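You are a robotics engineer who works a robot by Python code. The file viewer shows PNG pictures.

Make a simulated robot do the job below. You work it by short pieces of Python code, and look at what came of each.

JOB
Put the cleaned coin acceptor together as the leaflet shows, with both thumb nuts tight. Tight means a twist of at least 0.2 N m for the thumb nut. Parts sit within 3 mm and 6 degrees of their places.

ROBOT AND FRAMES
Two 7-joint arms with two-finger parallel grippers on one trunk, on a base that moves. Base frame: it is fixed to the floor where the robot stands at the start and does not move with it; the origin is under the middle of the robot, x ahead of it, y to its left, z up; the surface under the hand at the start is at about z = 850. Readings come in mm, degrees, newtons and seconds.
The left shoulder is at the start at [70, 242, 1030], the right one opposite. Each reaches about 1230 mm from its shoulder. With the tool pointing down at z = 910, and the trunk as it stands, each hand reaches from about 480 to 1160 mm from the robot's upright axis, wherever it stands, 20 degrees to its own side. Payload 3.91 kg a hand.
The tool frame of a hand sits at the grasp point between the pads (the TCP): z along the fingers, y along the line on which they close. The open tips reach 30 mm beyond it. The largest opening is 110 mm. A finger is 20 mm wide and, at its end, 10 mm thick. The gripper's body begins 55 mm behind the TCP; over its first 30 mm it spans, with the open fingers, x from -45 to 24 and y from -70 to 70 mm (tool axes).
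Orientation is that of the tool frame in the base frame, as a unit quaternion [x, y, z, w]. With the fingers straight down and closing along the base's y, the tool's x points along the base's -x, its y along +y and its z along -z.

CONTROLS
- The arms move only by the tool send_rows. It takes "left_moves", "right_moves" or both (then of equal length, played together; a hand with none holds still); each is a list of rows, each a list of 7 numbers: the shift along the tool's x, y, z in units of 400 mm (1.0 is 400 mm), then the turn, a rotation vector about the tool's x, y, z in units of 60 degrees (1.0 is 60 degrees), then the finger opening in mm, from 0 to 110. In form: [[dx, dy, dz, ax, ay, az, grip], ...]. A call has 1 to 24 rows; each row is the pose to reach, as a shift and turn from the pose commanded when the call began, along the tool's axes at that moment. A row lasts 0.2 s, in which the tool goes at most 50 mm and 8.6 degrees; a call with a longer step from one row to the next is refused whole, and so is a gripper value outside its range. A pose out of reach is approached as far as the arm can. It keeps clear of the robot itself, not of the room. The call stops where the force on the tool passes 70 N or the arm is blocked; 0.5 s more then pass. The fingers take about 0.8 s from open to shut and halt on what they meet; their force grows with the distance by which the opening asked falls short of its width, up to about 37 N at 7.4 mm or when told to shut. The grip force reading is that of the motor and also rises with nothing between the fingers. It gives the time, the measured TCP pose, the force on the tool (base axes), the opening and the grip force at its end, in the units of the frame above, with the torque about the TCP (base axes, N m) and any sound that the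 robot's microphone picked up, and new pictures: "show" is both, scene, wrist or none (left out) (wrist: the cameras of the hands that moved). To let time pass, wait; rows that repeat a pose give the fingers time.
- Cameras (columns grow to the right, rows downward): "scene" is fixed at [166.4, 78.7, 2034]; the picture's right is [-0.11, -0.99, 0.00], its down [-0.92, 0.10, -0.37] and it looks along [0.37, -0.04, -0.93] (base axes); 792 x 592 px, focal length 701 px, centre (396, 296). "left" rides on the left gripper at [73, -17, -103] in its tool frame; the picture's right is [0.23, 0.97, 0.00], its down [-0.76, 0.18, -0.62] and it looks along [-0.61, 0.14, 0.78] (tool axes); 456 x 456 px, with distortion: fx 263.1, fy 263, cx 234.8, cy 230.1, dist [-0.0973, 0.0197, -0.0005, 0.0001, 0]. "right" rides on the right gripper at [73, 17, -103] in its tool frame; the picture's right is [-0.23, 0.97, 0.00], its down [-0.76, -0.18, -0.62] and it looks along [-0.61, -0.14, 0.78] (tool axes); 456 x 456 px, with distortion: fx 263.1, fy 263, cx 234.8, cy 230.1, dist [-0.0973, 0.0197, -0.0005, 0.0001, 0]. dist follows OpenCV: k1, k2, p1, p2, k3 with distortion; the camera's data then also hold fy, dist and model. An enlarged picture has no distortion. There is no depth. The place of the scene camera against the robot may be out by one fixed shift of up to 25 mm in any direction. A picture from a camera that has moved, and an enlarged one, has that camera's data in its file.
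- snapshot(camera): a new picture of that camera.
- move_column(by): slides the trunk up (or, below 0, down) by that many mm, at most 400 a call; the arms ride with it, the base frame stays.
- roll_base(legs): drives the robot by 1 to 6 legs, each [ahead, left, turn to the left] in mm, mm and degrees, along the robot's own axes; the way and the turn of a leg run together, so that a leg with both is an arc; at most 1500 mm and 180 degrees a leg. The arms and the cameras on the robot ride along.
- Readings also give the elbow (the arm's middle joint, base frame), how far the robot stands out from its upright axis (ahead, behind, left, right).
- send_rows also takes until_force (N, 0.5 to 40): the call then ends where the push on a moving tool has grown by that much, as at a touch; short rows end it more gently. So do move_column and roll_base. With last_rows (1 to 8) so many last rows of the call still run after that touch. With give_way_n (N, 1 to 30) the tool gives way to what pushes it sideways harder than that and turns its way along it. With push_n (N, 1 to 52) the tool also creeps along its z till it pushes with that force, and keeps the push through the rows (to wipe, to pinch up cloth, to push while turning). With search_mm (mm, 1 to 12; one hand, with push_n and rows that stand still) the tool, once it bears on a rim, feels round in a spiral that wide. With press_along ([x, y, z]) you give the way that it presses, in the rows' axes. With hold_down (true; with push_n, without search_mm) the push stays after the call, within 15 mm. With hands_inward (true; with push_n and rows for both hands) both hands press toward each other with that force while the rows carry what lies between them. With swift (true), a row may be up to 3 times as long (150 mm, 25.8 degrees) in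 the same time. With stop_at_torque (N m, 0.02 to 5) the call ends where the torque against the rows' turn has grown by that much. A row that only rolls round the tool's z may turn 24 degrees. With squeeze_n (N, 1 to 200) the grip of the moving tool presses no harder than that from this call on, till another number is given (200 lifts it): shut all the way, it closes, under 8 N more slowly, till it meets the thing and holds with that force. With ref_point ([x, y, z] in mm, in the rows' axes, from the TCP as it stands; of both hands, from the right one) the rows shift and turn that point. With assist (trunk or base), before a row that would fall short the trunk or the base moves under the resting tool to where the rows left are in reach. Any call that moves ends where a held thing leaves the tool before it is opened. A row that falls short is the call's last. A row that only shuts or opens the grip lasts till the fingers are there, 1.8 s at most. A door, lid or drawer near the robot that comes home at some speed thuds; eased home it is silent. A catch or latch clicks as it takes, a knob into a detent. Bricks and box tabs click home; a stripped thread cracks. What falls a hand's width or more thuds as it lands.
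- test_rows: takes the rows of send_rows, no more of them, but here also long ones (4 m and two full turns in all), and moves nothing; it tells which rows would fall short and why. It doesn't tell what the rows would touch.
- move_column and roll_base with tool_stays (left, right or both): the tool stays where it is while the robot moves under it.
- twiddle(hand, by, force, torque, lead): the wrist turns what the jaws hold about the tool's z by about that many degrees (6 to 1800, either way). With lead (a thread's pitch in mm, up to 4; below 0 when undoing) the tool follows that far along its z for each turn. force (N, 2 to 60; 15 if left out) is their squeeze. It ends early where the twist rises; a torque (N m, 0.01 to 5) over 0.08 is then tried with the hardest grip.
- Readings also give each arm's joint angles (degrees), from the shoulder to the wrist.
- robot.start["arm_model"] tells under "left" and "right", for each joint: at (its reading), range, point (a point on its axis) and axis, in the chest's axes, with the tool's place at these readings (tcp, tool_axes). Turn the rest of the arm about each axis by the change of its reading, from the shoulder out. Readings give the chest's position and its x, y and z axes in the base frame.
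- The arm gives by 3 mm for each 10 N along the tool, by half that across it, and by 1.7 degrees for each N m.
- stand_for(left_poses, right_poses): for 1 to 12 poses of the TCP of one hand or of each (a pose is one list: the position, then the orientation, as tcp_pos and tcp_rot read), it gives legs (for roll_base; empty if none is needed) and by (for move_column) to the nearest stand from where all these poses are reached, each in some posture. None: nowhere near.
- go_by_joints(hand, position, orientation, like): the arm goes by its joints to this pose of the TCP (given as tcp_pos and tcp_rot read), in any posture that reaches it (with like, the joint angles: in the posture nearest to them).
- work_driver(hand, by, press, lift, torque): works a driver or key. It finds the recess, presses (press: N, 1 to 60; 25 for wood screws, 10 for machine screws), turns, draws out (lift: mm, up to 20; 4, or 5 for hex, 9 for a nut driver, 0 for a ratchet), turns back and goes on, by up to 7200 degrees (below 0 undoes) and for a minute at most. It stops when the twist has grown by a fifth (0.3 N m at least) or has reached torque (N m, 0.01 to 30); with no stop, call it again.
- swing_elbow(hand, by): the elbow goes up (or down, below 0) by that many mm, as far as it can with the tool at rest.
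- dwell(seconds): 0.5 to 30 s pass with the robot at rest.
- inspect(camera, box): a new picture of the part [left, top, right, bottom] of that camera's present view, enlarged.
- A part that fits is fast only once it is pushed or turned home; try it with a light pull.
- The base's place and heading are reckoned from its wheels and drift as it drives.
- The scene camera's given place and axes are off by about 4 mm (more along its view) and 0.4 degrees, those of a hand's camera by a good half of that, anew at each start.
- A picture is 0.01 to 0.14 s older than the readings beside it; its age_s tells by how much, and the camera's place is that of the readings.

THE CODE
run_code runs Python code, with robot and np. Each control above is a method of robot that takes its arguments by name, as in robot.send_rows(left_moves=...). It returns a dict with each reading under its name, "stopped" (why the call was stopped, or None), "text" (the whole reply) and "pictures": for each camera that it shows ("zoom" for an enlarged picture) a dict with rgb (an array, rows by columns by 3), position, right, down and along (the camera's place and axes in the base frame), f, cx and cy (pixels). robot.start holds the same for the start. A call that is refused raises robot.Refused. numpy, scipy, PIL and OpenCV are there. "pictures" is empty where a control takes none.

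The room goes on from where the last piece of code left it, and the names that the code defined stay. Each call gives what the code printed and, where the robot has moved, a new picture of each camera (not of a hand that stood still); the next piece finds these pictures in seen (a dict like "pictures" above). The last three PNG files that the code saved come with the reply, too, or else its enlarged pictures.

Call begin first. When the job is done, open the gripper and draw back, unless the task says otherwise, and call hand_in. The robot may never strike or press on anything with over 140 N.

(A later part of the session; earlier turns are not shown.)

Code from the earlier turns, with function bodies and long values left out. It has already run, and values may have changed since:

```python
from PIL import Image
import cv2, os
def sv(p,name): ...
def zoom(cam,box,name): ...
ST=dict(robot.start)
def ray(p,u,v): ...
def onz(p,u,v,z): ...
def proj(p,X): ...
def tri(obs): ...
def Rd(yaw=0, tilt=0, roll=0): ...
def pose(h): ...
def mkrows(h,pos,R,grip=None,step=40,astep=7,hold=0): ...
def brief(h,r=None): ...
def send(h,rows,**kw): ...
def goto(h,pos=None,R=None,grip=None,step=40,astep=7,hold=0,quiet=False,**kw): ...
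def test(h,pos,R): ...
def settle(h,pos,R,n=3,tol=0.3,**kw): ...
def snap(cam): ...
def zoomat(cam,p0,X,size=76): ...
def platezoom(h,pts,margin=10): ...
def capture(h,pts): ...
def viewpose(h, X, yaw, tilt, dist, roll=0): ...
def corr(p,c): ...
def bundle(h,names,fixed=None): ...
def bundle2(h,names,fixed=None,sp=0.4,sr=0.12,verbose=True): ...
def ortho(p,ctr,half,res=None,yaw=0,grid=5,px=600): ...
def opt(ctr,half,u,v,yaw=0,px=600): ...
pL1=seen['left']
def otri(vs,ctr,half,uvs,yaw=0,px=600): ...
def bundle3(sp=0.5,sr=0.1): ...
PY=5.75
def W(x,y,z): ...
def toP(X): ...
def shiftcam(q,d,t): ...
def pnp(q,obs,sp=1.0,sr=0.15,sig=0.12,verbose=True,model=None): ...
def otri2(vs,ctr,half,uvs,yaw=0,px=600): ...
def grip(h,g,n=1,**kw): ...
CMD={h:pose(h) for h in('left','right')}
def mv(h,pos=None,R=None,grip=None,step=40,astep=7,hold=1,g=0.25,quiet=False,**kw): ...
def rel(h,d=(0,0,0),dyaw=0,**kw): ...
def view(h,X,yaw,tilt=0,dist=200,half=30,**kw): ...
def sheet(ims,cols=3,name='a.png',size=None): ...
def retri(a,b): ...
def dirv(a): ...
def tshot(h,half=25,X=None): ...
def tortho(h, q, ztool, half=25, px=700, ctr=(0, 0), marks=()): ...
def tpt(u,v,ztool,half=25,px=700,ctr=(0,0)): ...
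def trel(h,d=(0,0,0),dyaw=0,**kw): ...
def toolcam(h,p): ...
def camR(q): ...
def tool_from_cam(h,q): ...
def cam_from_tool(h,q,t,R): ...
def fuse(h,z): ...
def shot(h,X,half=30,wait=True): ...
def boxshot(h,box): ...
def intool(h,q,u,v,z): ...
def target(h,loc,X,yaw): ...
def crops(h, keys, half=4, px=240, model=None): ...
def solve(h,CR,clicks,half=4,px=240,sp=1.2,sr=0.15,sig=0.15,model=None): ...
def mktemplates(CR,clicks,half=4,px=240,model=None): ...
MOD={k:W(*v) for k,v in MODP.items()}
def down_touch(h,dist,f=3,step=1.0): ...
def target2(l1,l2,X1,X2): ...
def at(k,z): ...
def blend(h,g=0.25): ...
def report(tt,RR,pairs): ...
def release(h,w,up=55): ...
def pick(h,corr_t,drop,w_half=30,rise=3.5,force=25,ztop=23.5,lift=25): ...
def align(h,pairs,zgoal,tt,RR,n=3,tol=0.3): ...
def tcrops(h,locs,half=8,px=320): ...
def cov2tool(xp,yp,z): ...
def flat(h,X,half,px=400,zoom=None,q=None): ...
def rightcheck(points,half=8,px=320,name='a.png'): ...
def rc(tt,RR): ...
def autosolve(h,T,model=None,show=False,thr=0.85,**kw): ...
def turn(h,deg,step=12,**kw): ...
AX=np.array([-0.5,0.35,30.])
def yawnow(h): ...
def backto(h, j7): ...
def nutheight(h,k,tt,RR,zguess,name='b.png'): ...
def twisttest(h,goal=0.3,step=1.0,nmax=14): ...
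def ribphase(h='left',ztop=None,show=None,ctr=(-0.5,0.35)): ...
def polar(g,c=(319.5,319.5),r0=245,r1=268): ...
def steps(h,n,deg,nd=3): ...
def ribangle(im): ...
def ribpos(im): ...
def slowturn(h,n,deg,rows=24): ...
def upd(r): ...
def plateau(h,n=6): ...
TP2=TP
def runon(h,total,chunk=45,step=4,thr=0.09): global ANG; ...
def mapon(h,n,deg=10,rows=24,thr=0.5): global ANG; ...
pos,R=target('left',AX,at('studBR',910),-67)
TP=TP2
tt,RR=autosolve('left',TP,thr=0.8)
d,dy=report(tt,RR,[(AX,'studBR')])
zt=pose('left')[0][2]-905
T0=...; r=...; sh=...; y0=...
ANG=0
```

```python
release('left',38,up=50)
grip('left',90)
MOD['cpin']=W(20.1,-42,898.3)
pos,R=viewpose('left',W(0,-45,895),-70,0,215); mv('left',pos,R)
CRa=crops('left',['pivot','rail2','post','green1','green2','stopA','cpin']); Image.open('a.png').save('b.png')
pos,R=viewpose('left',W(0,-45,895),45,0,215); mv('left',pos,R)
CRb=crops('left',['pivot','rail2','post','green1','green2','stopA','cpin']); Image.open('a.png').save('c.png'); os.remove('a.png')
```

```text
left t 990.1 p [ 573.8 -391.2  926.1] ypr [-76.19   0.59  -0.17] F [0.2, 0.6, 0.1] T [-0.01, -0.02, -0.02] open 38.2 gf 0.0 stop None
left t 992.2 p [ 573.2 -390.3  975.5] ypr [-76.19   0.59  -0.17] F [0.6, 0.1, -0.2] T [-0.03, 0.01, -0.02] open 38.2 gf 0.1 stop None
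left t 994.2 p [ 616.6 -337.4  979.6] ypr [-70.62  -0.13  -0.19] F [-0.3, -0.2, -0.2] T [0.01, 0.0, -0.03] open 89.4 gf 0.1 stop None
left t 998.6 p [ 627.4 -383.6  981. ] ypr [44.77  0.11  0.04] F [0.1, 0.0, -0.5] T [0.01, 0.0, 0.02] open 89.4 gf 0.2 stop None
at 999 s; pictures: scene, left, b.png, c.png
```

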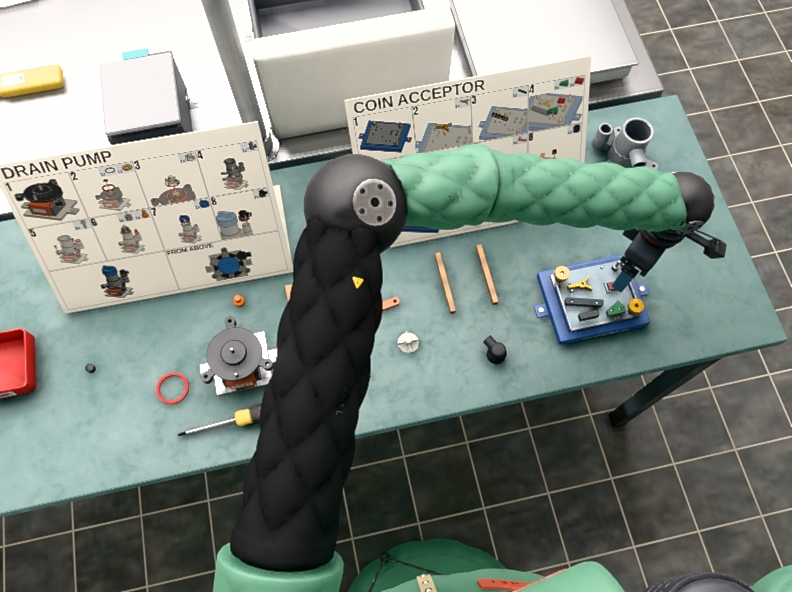

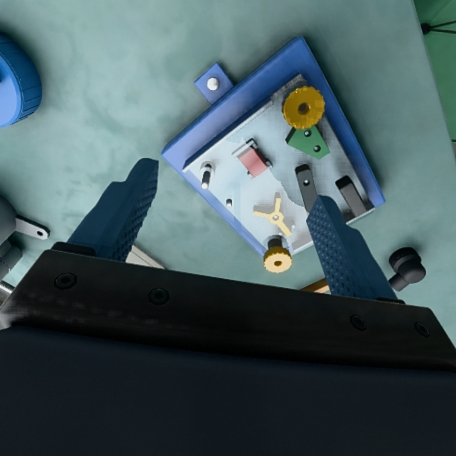

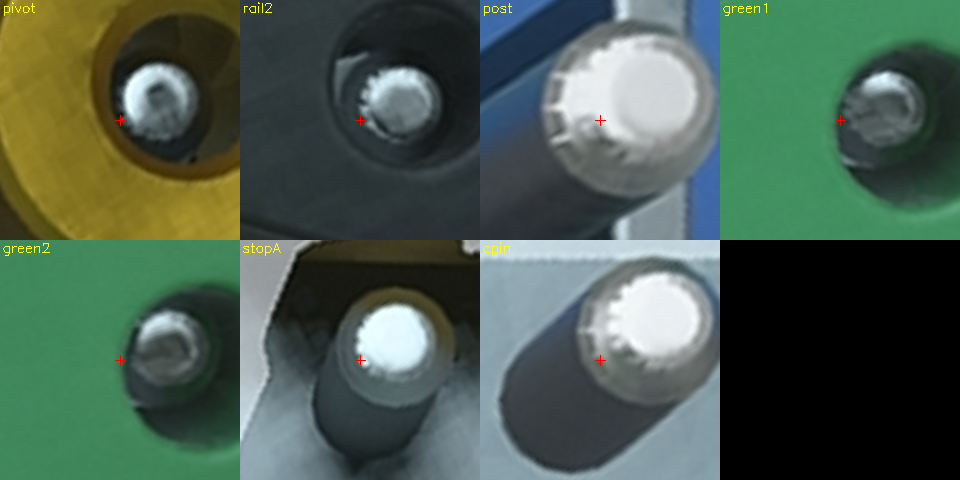

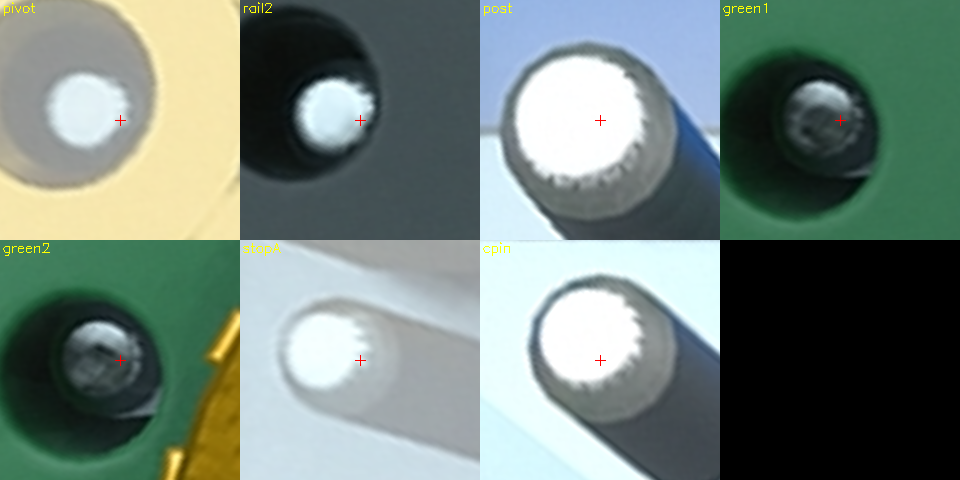

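```python
ta=solve('left',CRa,dict(pivot=(159,100),rail2=(401,102),post=(650,94),green1=(886,107),green2=(167,345),stopA=(395,338)))
tb=solve('left',CRb,dict(pivot=(86,109),rail2=(333,113),post=(576,114),green1=(820,115),green2=(100,356),stopA=(324,349)))
obs=[]
for CR_,t_,uv in((CRa,ta,(660-480,318-240)),(CRb,tb,(588-480,335-240))):
    X=opt(MOD['cpin'],4,*uv,PY,240); obs.append((cam_from_tool('left',CR_['cpin'],*t_),*proj(CR_['cpin'],X)))
X,e=tri(obs); print(toP(X),e); MOD['cpin']=X
mv('left',[600,-200,1040],Rd(30))
Xl=np.array([640,55,858.])
v1=view('left',Xl,40,0,260,half=50)
v2=view('left',Xl,-45,0,260,half=50)
sheet([ortho(v1,Xl,42,px=700),ortho(v2,Xl,42,px=700)],2)
```

```text
d [-0.6   1.03 -0.85  0.03 -0.01 -0.02] res [ 0.05  0.02 -0.04 -0.01  0.02  0.01  0.06 -0.03 -0.02 -0.03 -0.06  0.02]
d [ 0.08 -0.4  -0.41 -0.13  0.1  -0.02] res [-0.02 -0.1   0.04 -0.03 -0.13  0.04  0.07  0.09  0.02  0.08  0.01 -0.1 ]
[ 20.6  -42.48 898.33] [0.03 0.03]
left t 1000.8 p [ 600.3 -198.2 1037.4] ypr [29.55 -0.14  0.08] F [-0.8, 0.0, 0.2] T [0.04, 0.01, -0.01] open 89.4 gf 0.1 stop None
left t 1003.3 p [620.9   9.9 980.9] ypr [39.88  0.08 -0.22] F [-0.2, -0.3, -0.5] T [-0.02, 0.02, -0.02] open 89.4 gf 0.0 stop None
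left t 1006.8 p [595.7  71.6 984. ] ypr [-45.54  -0.15  -0.06] F [0.7, -0.2, -0.3] T [0.03, -0.03, -0.03] open 89.4 gf 0.0 stop None
at 1007 s; pictures: scene, left, a.png
```

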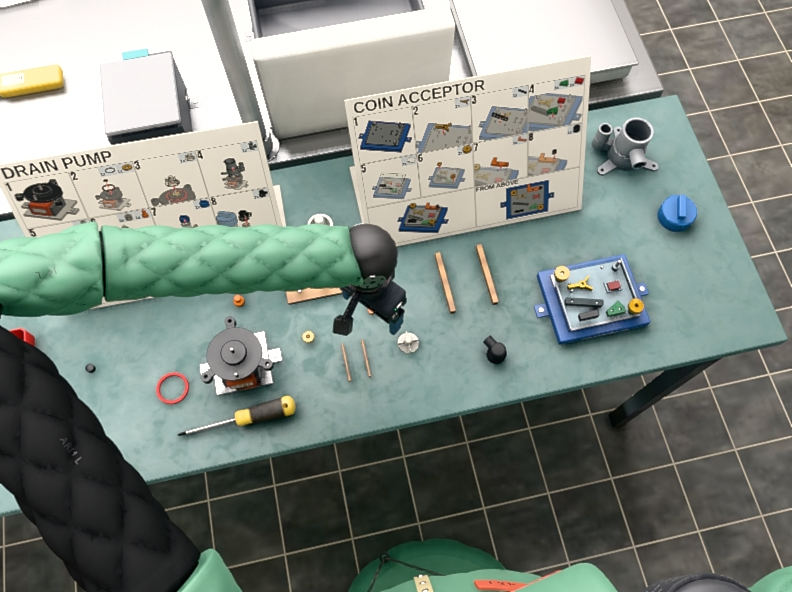

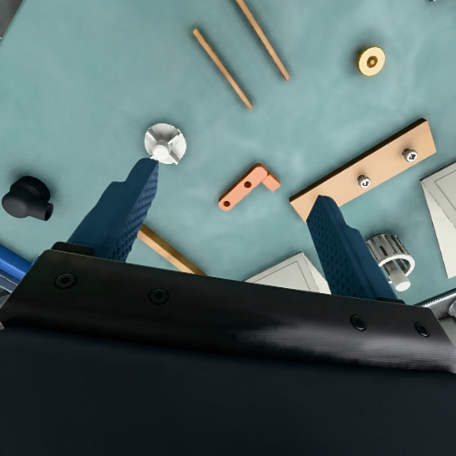

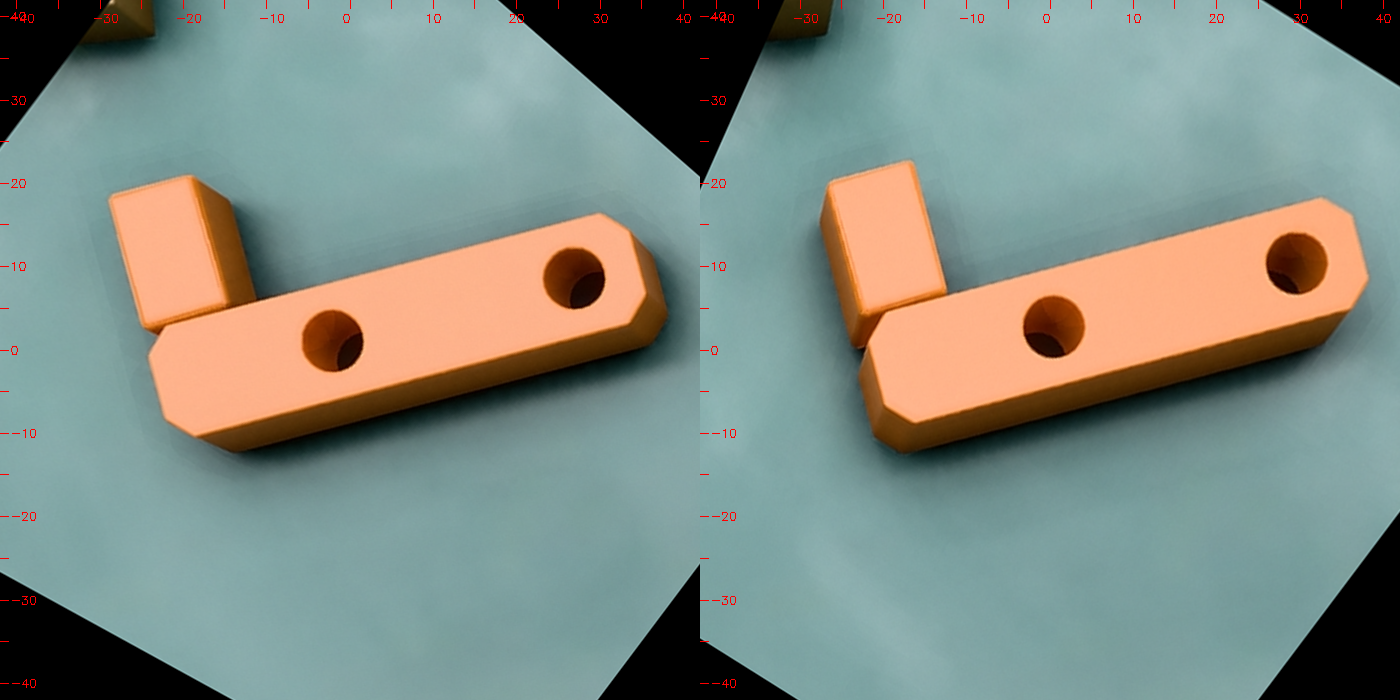

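```python
L1,e1=otri2([v1,v2],Xl,42,[(332,340),(1053,326)],0,700); L2,e2=otri2([v1,v2],Xl,42,[(574,277),(1296,263)],0,700)
print(L1,e1,L2,e2,np.linalg.norm(L1-L2), otri2([v1,v2],Xl,42,[(197,436),(916,422)],0,700),otri2([v1,v2],Xl,42,[(235,453),(903,453)],0,700))
yaw=np.degrees(np.arctan2(*(L2-L1)[[1,0]])); c=L1+13*dirv(yaw); print(yaw,c)
mv('left',[c[0],c[1],970],Rd(yaw),grip=30)
mv('left',[c[0],c[1],900],Rd(yaw),step=12)
q=shot('left',c,48); zt=q['tcp'][0][2]-859; print(zt)
Image.fromarray(tortho('left',q,zt,40,600)).save('a.png')
```

```text
[640.47  55.44 861.76] [0.44 0.44] [647.86  26.83 861.86] [0.42 0.42] 29.55248401231405 (array([629.24,  71.54, 861.49]), array([0.47, 0.47])) (array([629.21,  71.65, 853.04]), array([0.49, 0.49]))
-75.51782698855502 [643.73  42.86 861.76]
left t 1009.0 p [643.6  43.5 969.6] ypr [-75.53  -0.16  -0.02] F [-0.1, 0.6, 0.1] T [-0.05, -0.02, -0.02] open 30.5 gf 0.1 stop None
left t 1010.7 p [643.7  42.2 901.7] ypr [-75.46  -0.14  -0.18] F [0.2, 0.9, -0.4] T [0.01, 0.02, 0.03] open 30.5 gf 0.1 stop None
40.86837165927568
at 1011 s; pictures: scene, left, a.png
```

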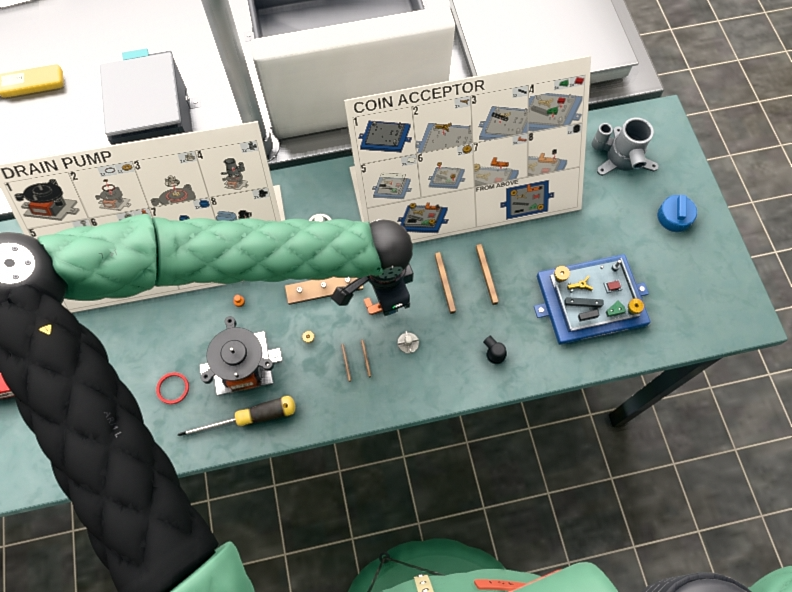

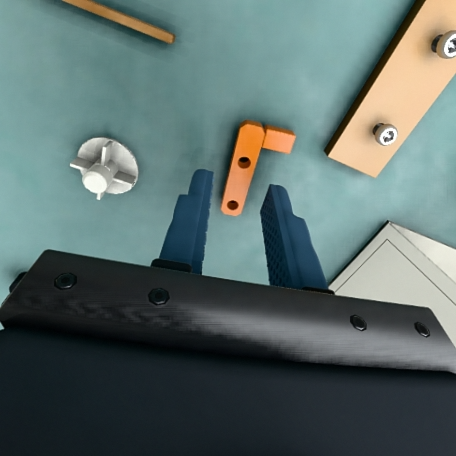

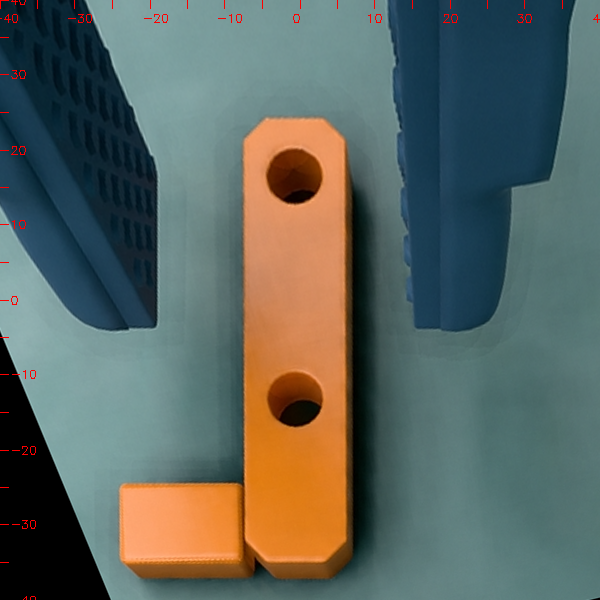

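```python
q=pick('left',(0,0.5),13,rise=2.5,ztop=24.5,w_half=36)
```

```text
left t 1012.1 p [645.8  42.  887. ] ypr [-75.46  -0.14  -0.18] F [0.4, 0.7, -0.3] T [0.0, 0.01, 0.01] open 30.5 gf 0.0 stop None
left t 1014.3 p [646.2  44.1 880.2] ypr [-75.46  -0.07  -0.09] F [0.2, -0.2, 0.1] T [0.01, 0.01, -0.04] open 30.5 gf 0.1 stop stopped in row 9 (left hand): the force on the tool changed by as much as was asked; the commanded pose now lies on the row's line, as far along as the tool got
left t 1015.2 p [645.3  43.4 882.3] ypr [-75.46  -0.07  -0.09] F [0.3, 0.2, 0.1] T [0.01, 0.01, -0.01] open 30.5 gf 0.1 stop None
left t 1017.0 p [644.8  43.4 882.4] ypr [-75.46   0.     0.  ] F [0.9, 0.6, 0.5] T [-0.03, -0.02, 0.02] open 13.2 gf 22.0 stop None
left t 1018.6 p [646.8  43.  907.5] ypr [-75.46   0.16   0.02] F [-1.2, 0.2, -0.5] T [0.0, 0.0, 0.04] open 13.2 gf 22.3 stop None
left t 1019.1 p [646.7  43.  907.3] ypr [-75.46   0.     0.  ] F [0.4, 0.3, -0.2] T [-0.01, -0.02, 0.0] open 13.2 gf 21.9 stop None
at 1019 s; pictures: scene, left, a.png
```

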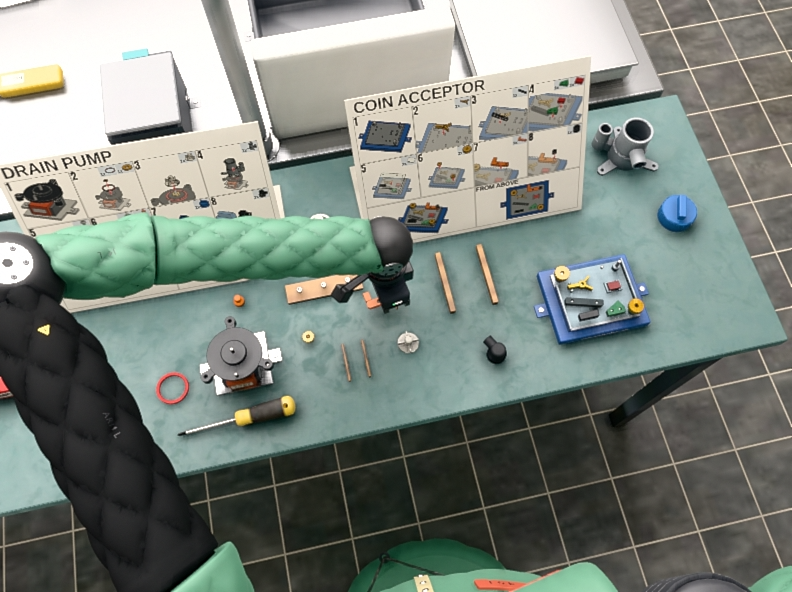

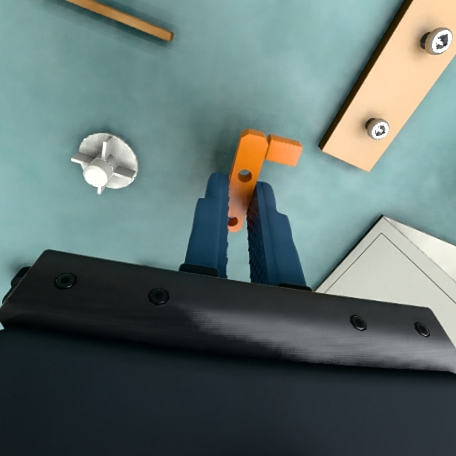

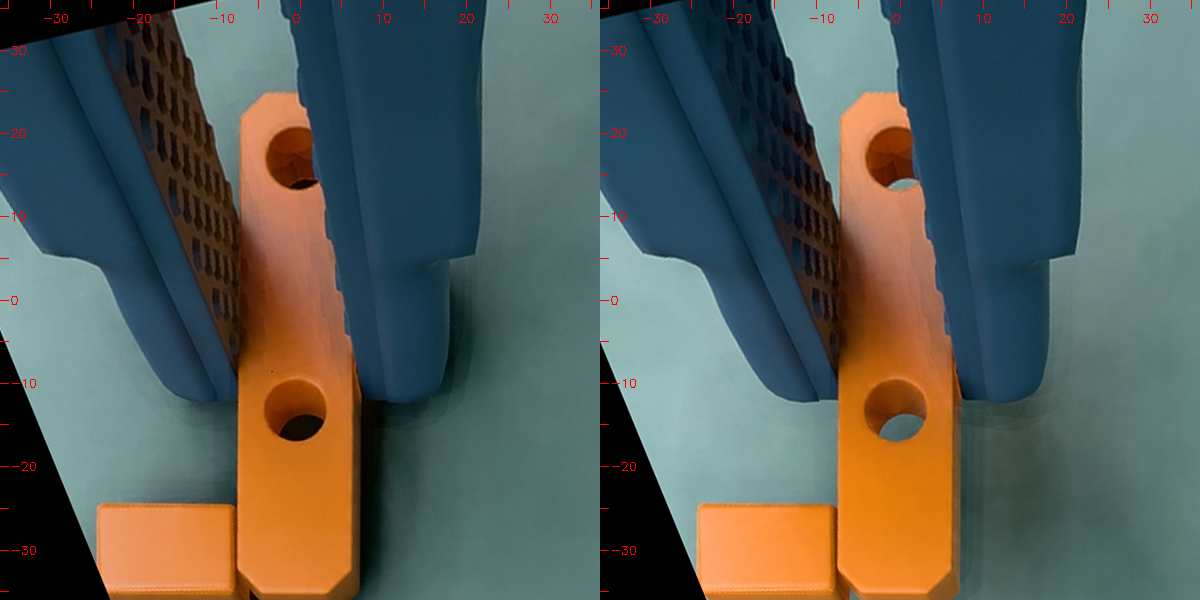

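```python
H1=np.array([13.5,0.45,32.3]); H2=np.array([-16.6,0.22,32.3])
pos,R,yaw=target2(H1,H2,at('cpin',914),at('post',914)); print(pos,yaw)
mv('left',[640,40,1010],Rd(-78))
mv('left',[pos[0],pos[1],1010],R); print(ST['left_elbow'])
mv('left',pos+[0,0,18],R,step=20)
mv('left',pos,R,step=4,until_force=4)
CR=crops('left',['pivot','rail1','rail2','stopA','stopB','green1','green2','cpin'])
q=tshot('left',44); Image.fromarray(tortho('left',q,24.5,36,600)).save('b.png')
```

```text
[ 655.96 -363.85  946.3 ] -84.77455453391586
left t 1020.1 p [ 639.2   39.2 1011.1] ypr [-77.98  -0.02   0.16] F [0.7, 0.2, -0.1] T [0.03, 0.0, -0.02] open 13.2 gf 22.2 stop None
left t 1023.1 p [ 656.9 -365.9 1007.8] ypr [-84.73  -0.09   0.24] F [-0.1, -0.3, 1.1] T [0.03, 0.04, 0.01] open 13.2 gf 21.7 stop None
[578.9, 123.0, 1327.6]
left t 1024.7 p [ 656.6 -365.2  965.7] ypr [-84.73  -0.09   0.24] F [0.1, 0.3, 0.7] T [-0.01, 0.03, -0.01] open 13.2 gf 21.8 stop None
left t 1026.3 p [ 653.  -364.1  946.3] ypr [-84.57   0.09  -0.24] F [0.4, 0.6, -0.1] T [-0.01, 0.0, -0.03] open 13.2 gf 22.5 stop None
rail1 out
at 1027 s; pictures: scene, left, a.png, b.png
```

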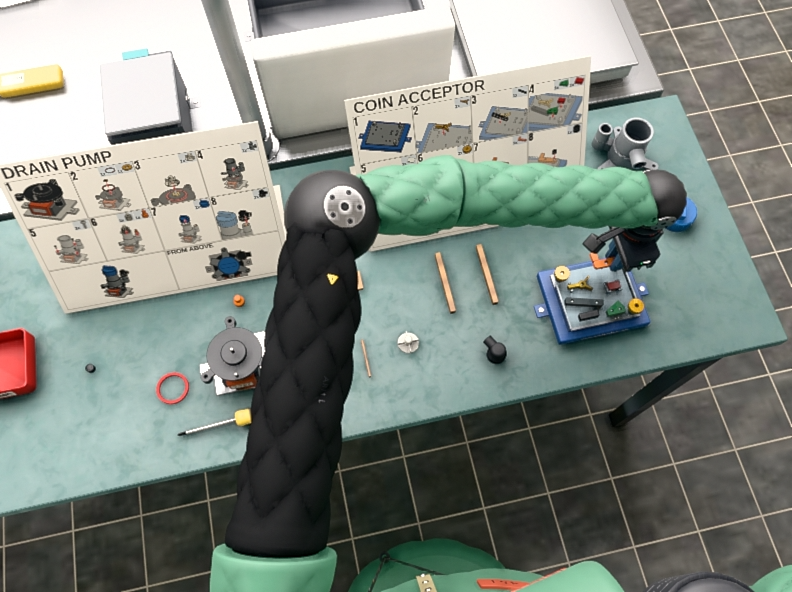

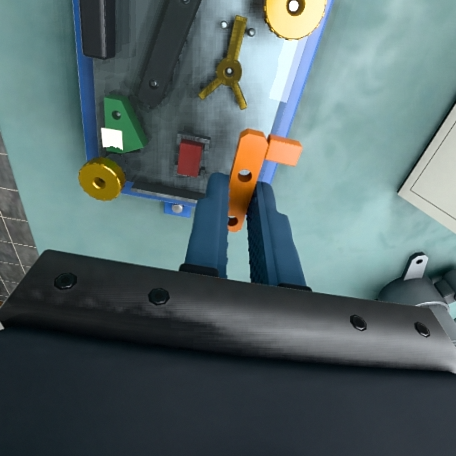

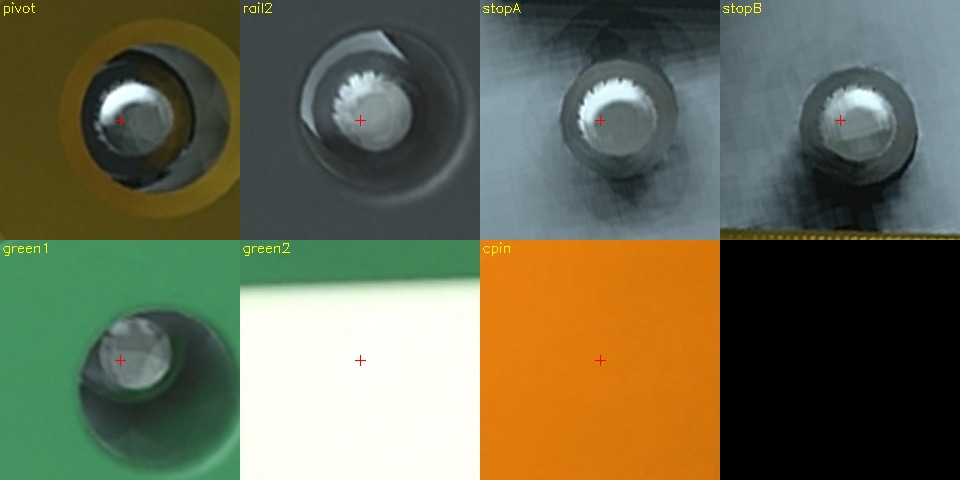

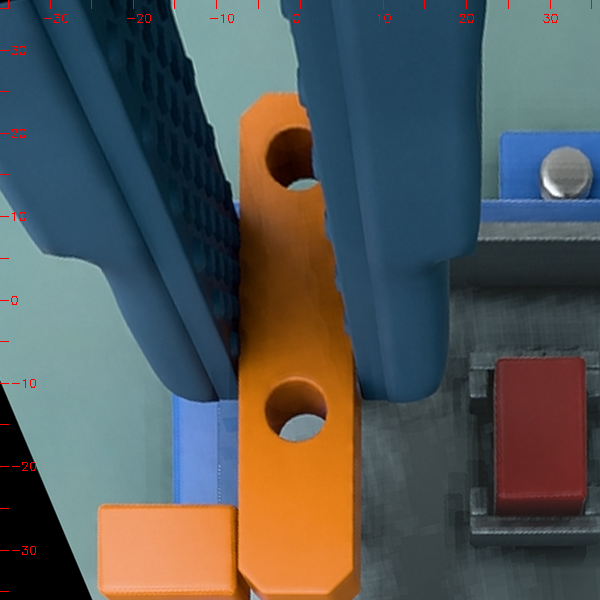

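```python
ck=dict(pivot=(137,120),rail2=(376,115),stopA=(619,119),stopB=(859,125),green1=(135,353))
tt,RR=solve('left',CR,ck); TP=mktemplates(CR,ck)
pairs=[(H1,'cpin'),(H2,'post')]
tt,RR=align('left',pairs,910.5,tt,RR,tol=0.6)
d,dy=report(tt,RR,pairs)
r=rel('left',d*0.5+[0,0,-9],step=0.5,until_force=5)
tt,RR=autosolve('left',TP); d,dy=report(tt,RR,pairs); brief('left')
q=tshot('left',44); Image.fromarray(tortho('left',q,24.5,36,500)).save('b.png')
```

```text
d [-0.07  0.61  0.58  0.02  0.01 -0.05] res [-0.02 -0.01 -0.03  0.   -0.05 -0.    0.1   0.03 -0.   -0.02]
   off (plate axes) [-2.7   0.94] z 914.29
   off (plate axes) [-2.65  0.36] z 914.23
   correction [ 2.73 -0.38  0.  ] -0.12 tilt [-84.65   0.13  -0.23]
scores [0.97, 0.98, 0.97, 0.97, 0.99]
d [-0.37  0.85 -0.8   0.02 -0.02 -0.01] res [-0.06 -0.02 -0.01  0.04 -0.05 -0.01  0.07  0.02  0.04 -0.04]
   off (plate axes) [0.1  0.39] z 912.43
   off (plate axes) [ 0.17 -0.19] z 912.37
   correction [-0.12 -0.11  0.  ] -0.15 tilt [-84.63   0.13  -0.18]
scores [0.97, 0.97, 0.97, 0.94, 0.98]
d [-0.32  0.16  0.08  0.01 -0.   -0.01] res [-0.01 -0.01 -0.04 -0.01 -0.06 -0.01  0.08  0.03  0.03 -0.  ]
   off (plate axes) [-0.71  0.59] z 910.52
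   off (plate axes) [-0.62  0.01] z 910.44
   correction [ 0.7  -0.23  0.  ] -0.18 tilt [-84.59   0.14  -0.24]
scores [0.96, 0.98, 0.97, 0.96, 0.98]
d [-0.33  0.74 -0.16  0.03 -0.01 -0.  ] res [-0.01  0.01  0.    0.03 -0.11 -0.04  0.1   0.02  0.02 -0.04]
   off (plate axes) [0.43 0.32] z 910.86
   off (plate axes) [ 0.48 -0.26] z 910.79
   correction [-0.45 -0.07  0.  ] -0.1 tilt [-84.67   0.13  -0.22]
   off (plate axes) [0.43 0.32] z 910.86
   off (plate axes) [ 0.48 -0.26] z 910.79
   correction [-0.45 -0.07  0.  ] -0.1 tilt [-84.67   0.13  -0.22]
left t 1033.1 p [ 657.7 -365.2  940.7] ypr [-84.57   0.09  -0.24] F [0.1, -0.4, -0.1] T [0.02, 0.0, -0.03] open 13.2 gf 22.3 stop stopped in row 8 (left hand): the force on the tool changed by as much as was asked; the commanded pose now lies on the row's line, as far along as the tool got
scores [0.95, 0.98, 0.97, 0.96, 0.98]
d [-0.54  0.57 -0.09  0.02 -0.   -0.03] res [-0.01  0.01 -0.02 -0.01 -0.07 -0.01  0.08  0.02  0.02 -0.03]
   off (plate axes) [0.84 0.08] z 908.85
   off (plate axes) [ 0.91 -0.5 ] z 908.78
   correction [-0.89  0.12 -0.  ] -0.14 tilt [-84.64   0.13  -0.29]
left t 1033.6 p [ 657.8 -365.2  940.8] ypr [-84.57   0.09  -0.24] F [-0.3, 0.3, 0.1] T [0.0, -0.02, 0.01] open 13.2 gf 21.6 stop None
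at 1034 s; pictures: scene, left, b.png
```

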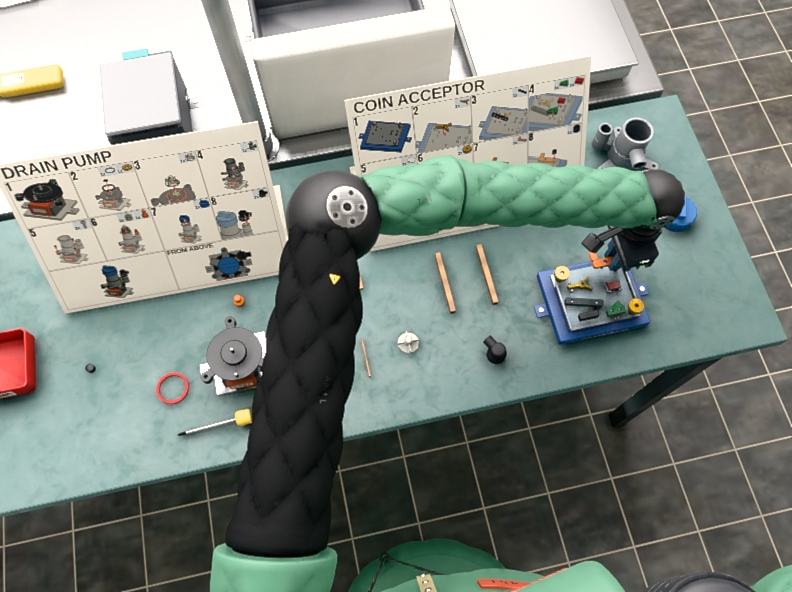

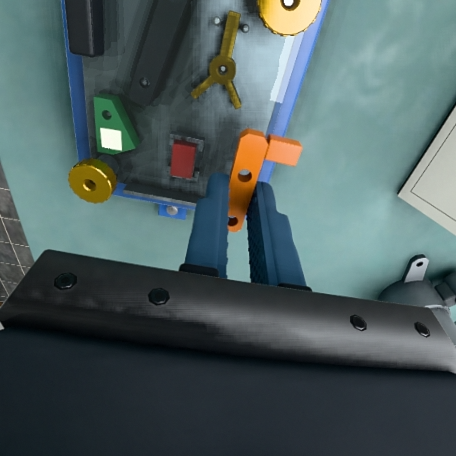

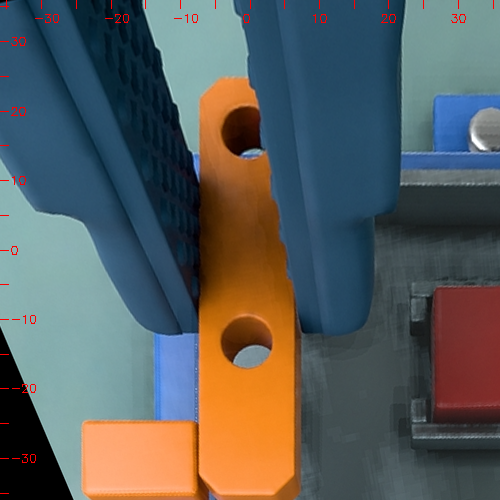

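```python
rel('left',[-0.8,0.3,0.2],hold=2,quiet=True)
tt,RR=autosolve('left',TP); d,dy=report(tt,RR,pairs)
r=rel('left',d*0.5+[0,0,-8],step=0.5,until_force=6)
tt,RR=autosolve('left',TP); d,dy=report(tt,RR,pairs); brief('left')
q=tshot('left',44); Image.fromarray(tortho('left',q,24.5,36,500)).save('b.png')
```

```text
scores [0.96, 0.98, 0.97, 0.97, 0.98]
d [-0.44  1.13 -0.04  0.03 -0.   -0.01] res [-0.04 -0.01 -0.05  0.   -0.05 -0.02  0.1   0.02  0.05 -0.01]
   off (plate axes) [0.1  0.28] z 909.11
   off (plate axes) [ 0.16 -0.3 ] z 909.04
   correction [-0.13 -0.01  0.  ] -0.12 tilt [-84.65   0.13  -0.29]
left t 1039.1 p [ 657.4 -365.   935.8] ypr [-84.57   0.09  -0.24] F [0.1, 0.1, 0.3] T [0.03, 0.01, 0.0] open 13.2 gf 22.3 stop None
scores [0.96, 0.96, 0.92, 0.94, 0.97]
d [-1.03  0.65 -0.76  0.02 -0.02 -0.  ] res [-0.03  0.   -0.03 -0.01 -0.11 -0.02  0.1   0.04  0.06 -0.03]
   off (plate axes) [0.27 0.31] z 902.12
   off (plate axes) [ 0.33 -0.27] z 902.06
   correction [-0.29 -0.05 -0.  ] -0.14 tilt [-84.63   0.11  -0.23]
left t 1039.6 p [ 657.5 -365.   935.8] ypr [-84.57   0.09  -0.24] F [-0.1, -0.4, -0.8] T [-0.02, -0.02, 0.01] open 13.2 gf 22.1 stop None
at 1040 s; pictures: scene, left, b.png
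```

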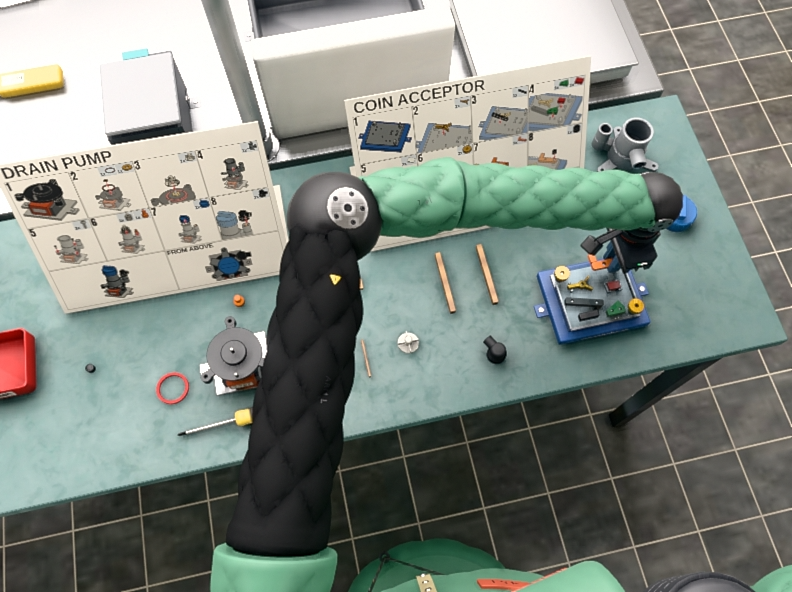

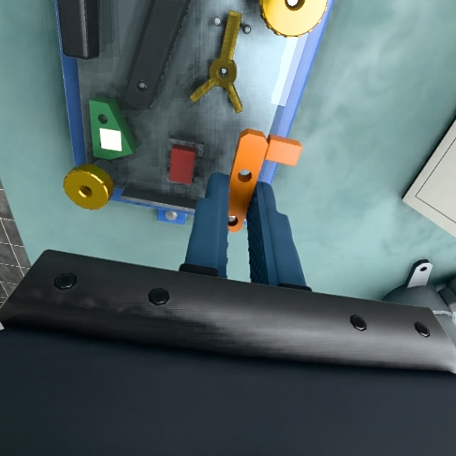

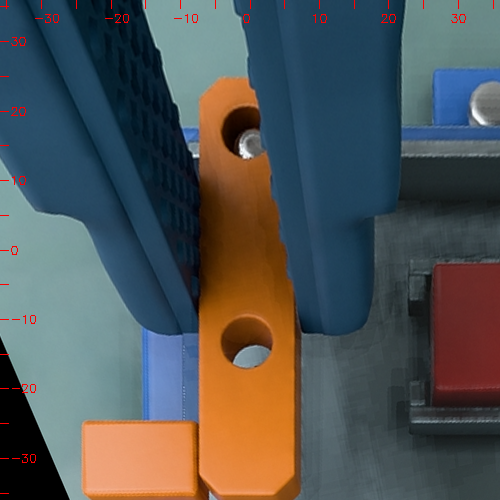

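```python
r=rel('left',[-0.3,0,-11.5],step=0.5,until_force=6)
if not r['stopped'] and ST['left_force'][2]<2: r=rel('left',[0,0,-3],step=0.5,until_force=4)
tt,RR=autosolve('left',TP,thr=0.8); d,dy=report(tt,RR,pairs); brief('left')
q=tshot('left',44); Image.fromarray(tortho('left',q,24.5,36,500)).save('b.png')
```

```text
left t 1045.1 p [ 656.2 -364.6  925.3] ypr [-84.57   0.09  -0.24] F [-0.3, -0.1, -0.4] T [0.01, -0.04, 0.0] open 13.2 gf 22.1 stop stopped in row 22 (left hand): the force on the tool changed by as much as was asked; the commanded pose now lies on the row's line, as far along as the tool got
scores [0.95, 0.95, 0.93, 0.93, 0.96]
d [-0.37  0.94 -0.07  0.02 -0.01  0.01] res [-0.02 -0.02 -0.04 -0.02 -0.07  0.02  0.09  0.    0.04  0.01]
   off (plate axes) [-0.01  0.2 ] z 892.35
   off (plate axes) [ 0.06 -0.38] z 892.21
   correction [-0.03  0.09  0.  ] -0.14 tilt [-84.63   0.26  -0.22]
left t 1045.6 p [ 656.2 -364.7  925.2] ypr [-84.57   0.25  -0.23] F [0.0, 2.3, 0.3] T [0.06, 0.0, 0.02] open 13.2 gf 22.1 stop None
at 1046 s; pictures: scene, left, b.png
```

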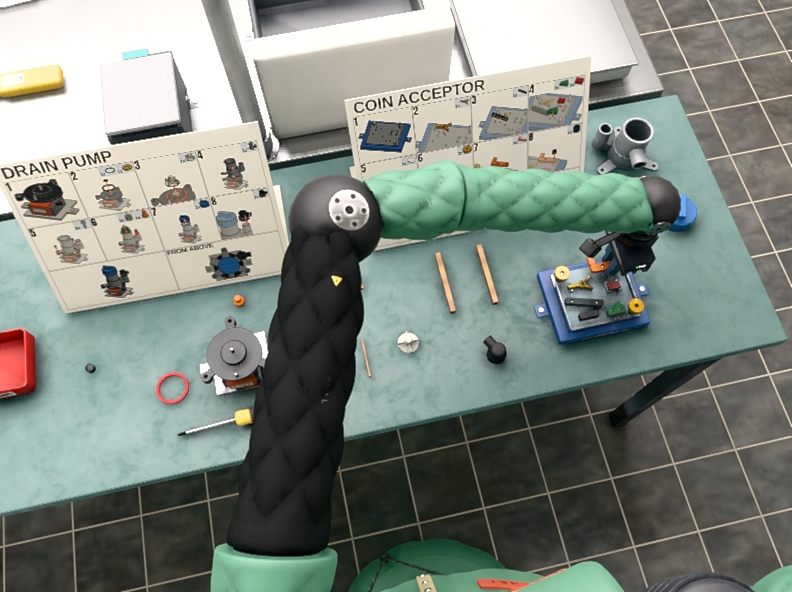

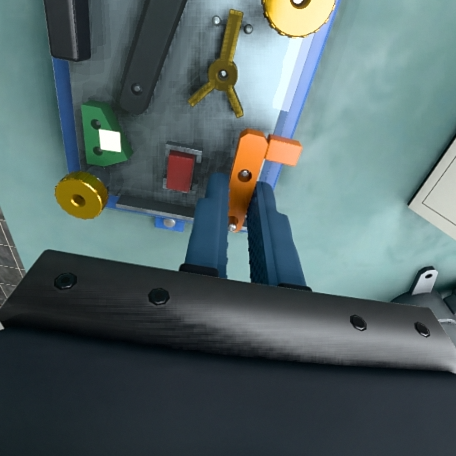

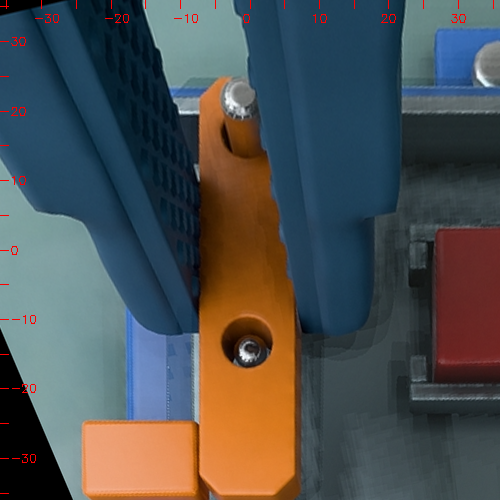

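```python
release('left',20,up=80)
mv('left',[590,-100,1040],Rd(-45),grip=50)
mv('left',[560,300,1060],Rd(-20))
Xk=onz(pL1,328,151,860); print(Xk)
mv('left',[540,560,1040],Rd(-40))
v1=view('left',Xk,-50,0,230,half=22); print(ST['left_elbow'])
v2=view('left',Xk,45,0,230,half=22)
sheet([ortho(v1,Xk,18),ortho(v2,Xk,18)],2)
```

```text
left t 1047.0 p [ 657.6 -365.9  924.4] ypr [-84.73   0.15   0.17] F [0.8, -0.1, 0.6] T [0.0, 0.02, -0.02] open 20.3 gf 0.2 stop None
left t 1049.6 p [ 655.7 -365.5 1005.6] ypr [-84.73   0.15   0.17] F [-1.0, -0.2, 0.2] T [0.01, 0.05, 0.02] open 20.3 gf 0.1 stop None
left t 1051.8 p [ 589.  -101.6 1041.5] ypr [-45.39  -0.08   0.41] F [-0.8, 0.1, 0.5] T [0.03, 0.02, -0.03] open 50.2 gf 0.0 stop None
left t 1055.3 p [ 564.9  298.9 1062.2] ypr [-20.51  -0.25  -0.07] F [-0.3, -0.2, -0.2] T [0.0, 0.01, 0.0] open 50.2 gf 0.2 stop None
[587.42 574.4  860.  ]
left t 1058.0 p [ 541.3  562.6 1039.2] ypr [-39.88   0.11  -0.04] F [1.0, 0.4, -0.2] T [-0.01, 0.03, 0.0] open 50.2 gf 0.1 stop None
left t 1059.3 p [555.7 589.6 957.8] ypr [-49.95   0.06  -0.41] F [0.1, 0.4, -0.6] T [-0.01, -0.01, -0.04] open 50.2 gf 0.1 stop None
[91.2, 785.1, 1180.1]
left t 1063.5 p [580.4 539.9 959. ] ypr [44.92 -0.11 -0.04] F [1.0, 0.1, -0.1] T [-0.02, -0.02, 0.01] open 50.2 gf 0.0 stop None
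at 1064 s; pictures: scene, left, a.png
```

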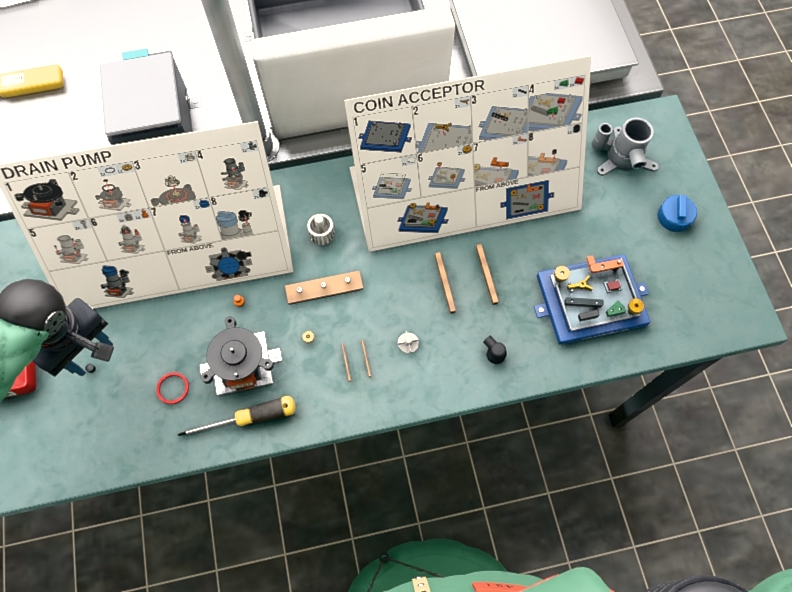

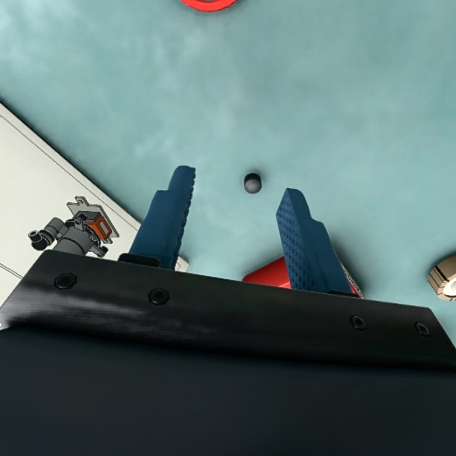

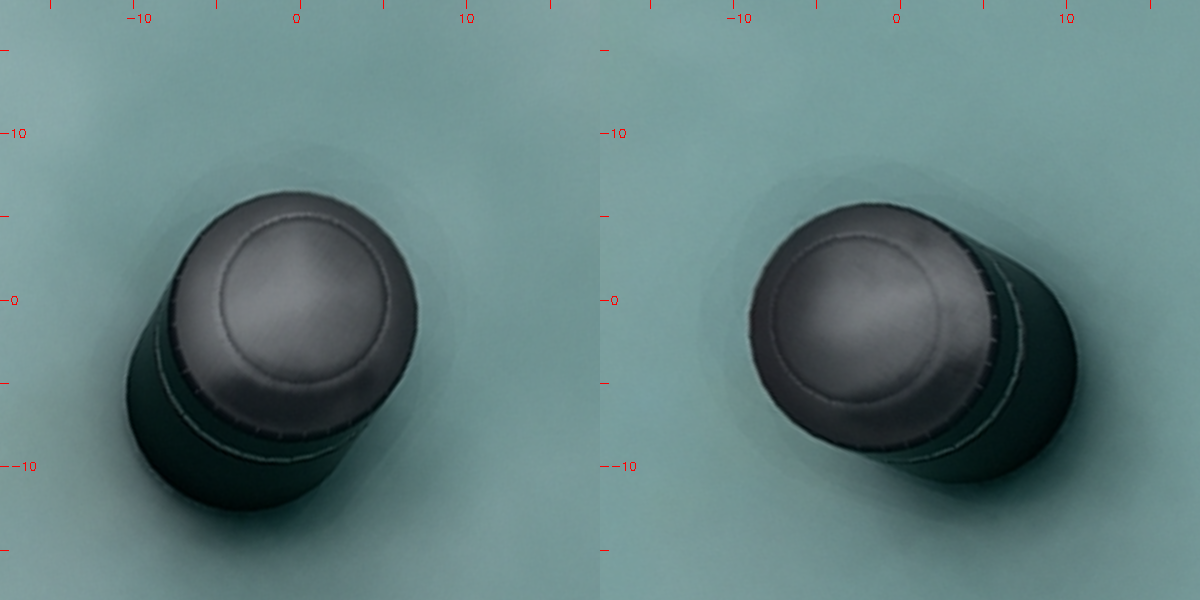

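```python
K1,e=otri2([v1,v2],Xk,18,[(304,299),(856,319)]); print(K1,e)
print(otri2([v1,v2],Xk,18,[(294,314),(872,326)]),otri2([v1,v2],Xk,18,[(245,392),(958,364)]))
mv('left',[K1[0],K1[1],950],Rd(20),grip=32)
mv('left',[K1[0],K1[1],902],Rd(20),step=10)
q=tshot('left',30); Image.fromarray(tortho('left',q,q['tcp'][0][2]-863,18,450)).save('a.png'); print(q['tcp'][0])
```

```text
[585.56 575.19 863.59] [0.17 0.17]
(array([585.58, 575.22, 861.72]), array([0.15, 0.15])) (array([585.58, 575.19, 851.41]), array([0.12, 0.12]))
left t 1065.1 p [587.2 575.1 949. ] ypr [19.7   0.11  0.02] F [1.0, -0.3, -0.4] T [-0.03, 0.0, 0.0] open 31.5 gf 0.1 stop None
left t 1066.5 p [585.9 576.  901. ] ypr [19.81 -0.21 -0.15] F [-0.3, -1.0, 0.3] T [-0.02, 0.02, 0.01] open 31.5 gf 0.1 stop None
[586.01 575.46 900.85]
at 1067 s; pictures: scene, left, a.png
```

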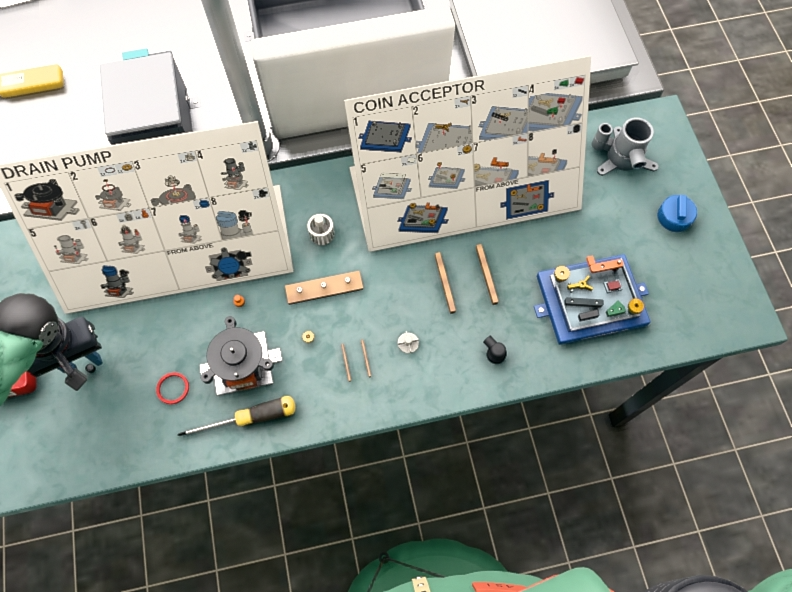

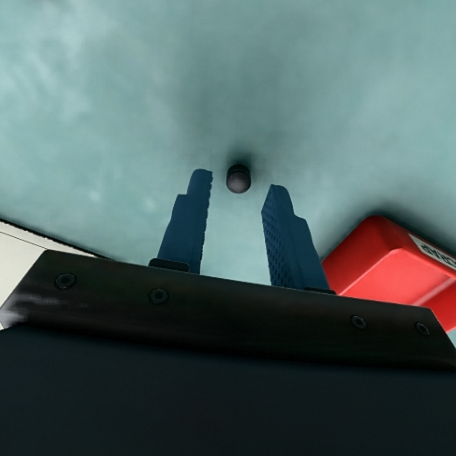

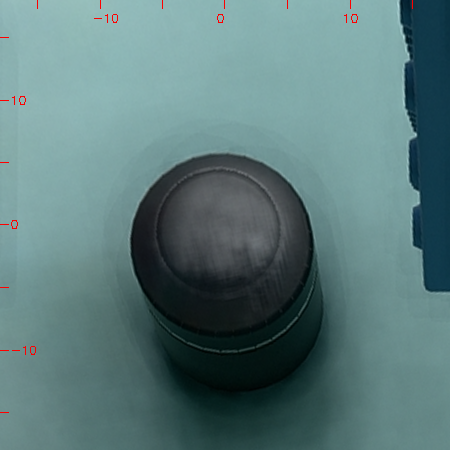

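```python
q=pick('left',(0.8,0.1),14,rise=2.5,ztop=20,w_half=15,force=200)
Image.fromarray(np.clip((tortho('left',q,32.5,15,600)/255.)**0.6*255,0,255).astype('u1')).save('b.png')
```

```text
left t 1067.9 p [586.2 574.9 887.7] ypr [19.81 -0.21 -0.15] F [0.2, 0.6, -0.2] T [0.0, -0.01, -0.01] open 31.5 gf 0.0 stop None
left t 1070.4 p [585.1 574.9 879.2] ypr [19.81 -0.21 -0.15] F [1.1, 0.4, -0.1] T [0.02, -0.01, -0.01] open 31.7 gf 0.1 stop stopped in row 10 (left hand): the force on the tool changed by as much as was asked; the commanded pose now lies on the row's line, as far along as the tool got
left t 1071.3 p [585.3 575.  883.1] ypr [19.81 -0.21 -0.15] F [-0.1, -0.3, -0.2] T [0.0, -0.02, -0.01] open 31.5 gf 0.1 stop None
left t 1072.3 p [585.2 575.  882.9] ypr [19.81 -0.21 -0.15] F [-0.4, 0.0, 0.4] T [-0.01, 0.02, -0.01] open 13.8 gf 37.1 stop None
left t 1073.8 p [584.7 574.2 908.5] ypr [19.81 -0.09 -0.13] F [0.6, -1.0, 0.2] T [0.02, -0.02, -0.03] open 13.8 gf 37.1 stop None
left t 1074.3 p [584.7 574.4 908.2] ypr [19.81 -0.21 -0.15] F [0.1, -0.1, 0.2] T [-0.03, 0.01, -0.04] open 13.8 gf 36.8 stop None
at 1074 s; pictures: scene, left, a.png, b.png
```

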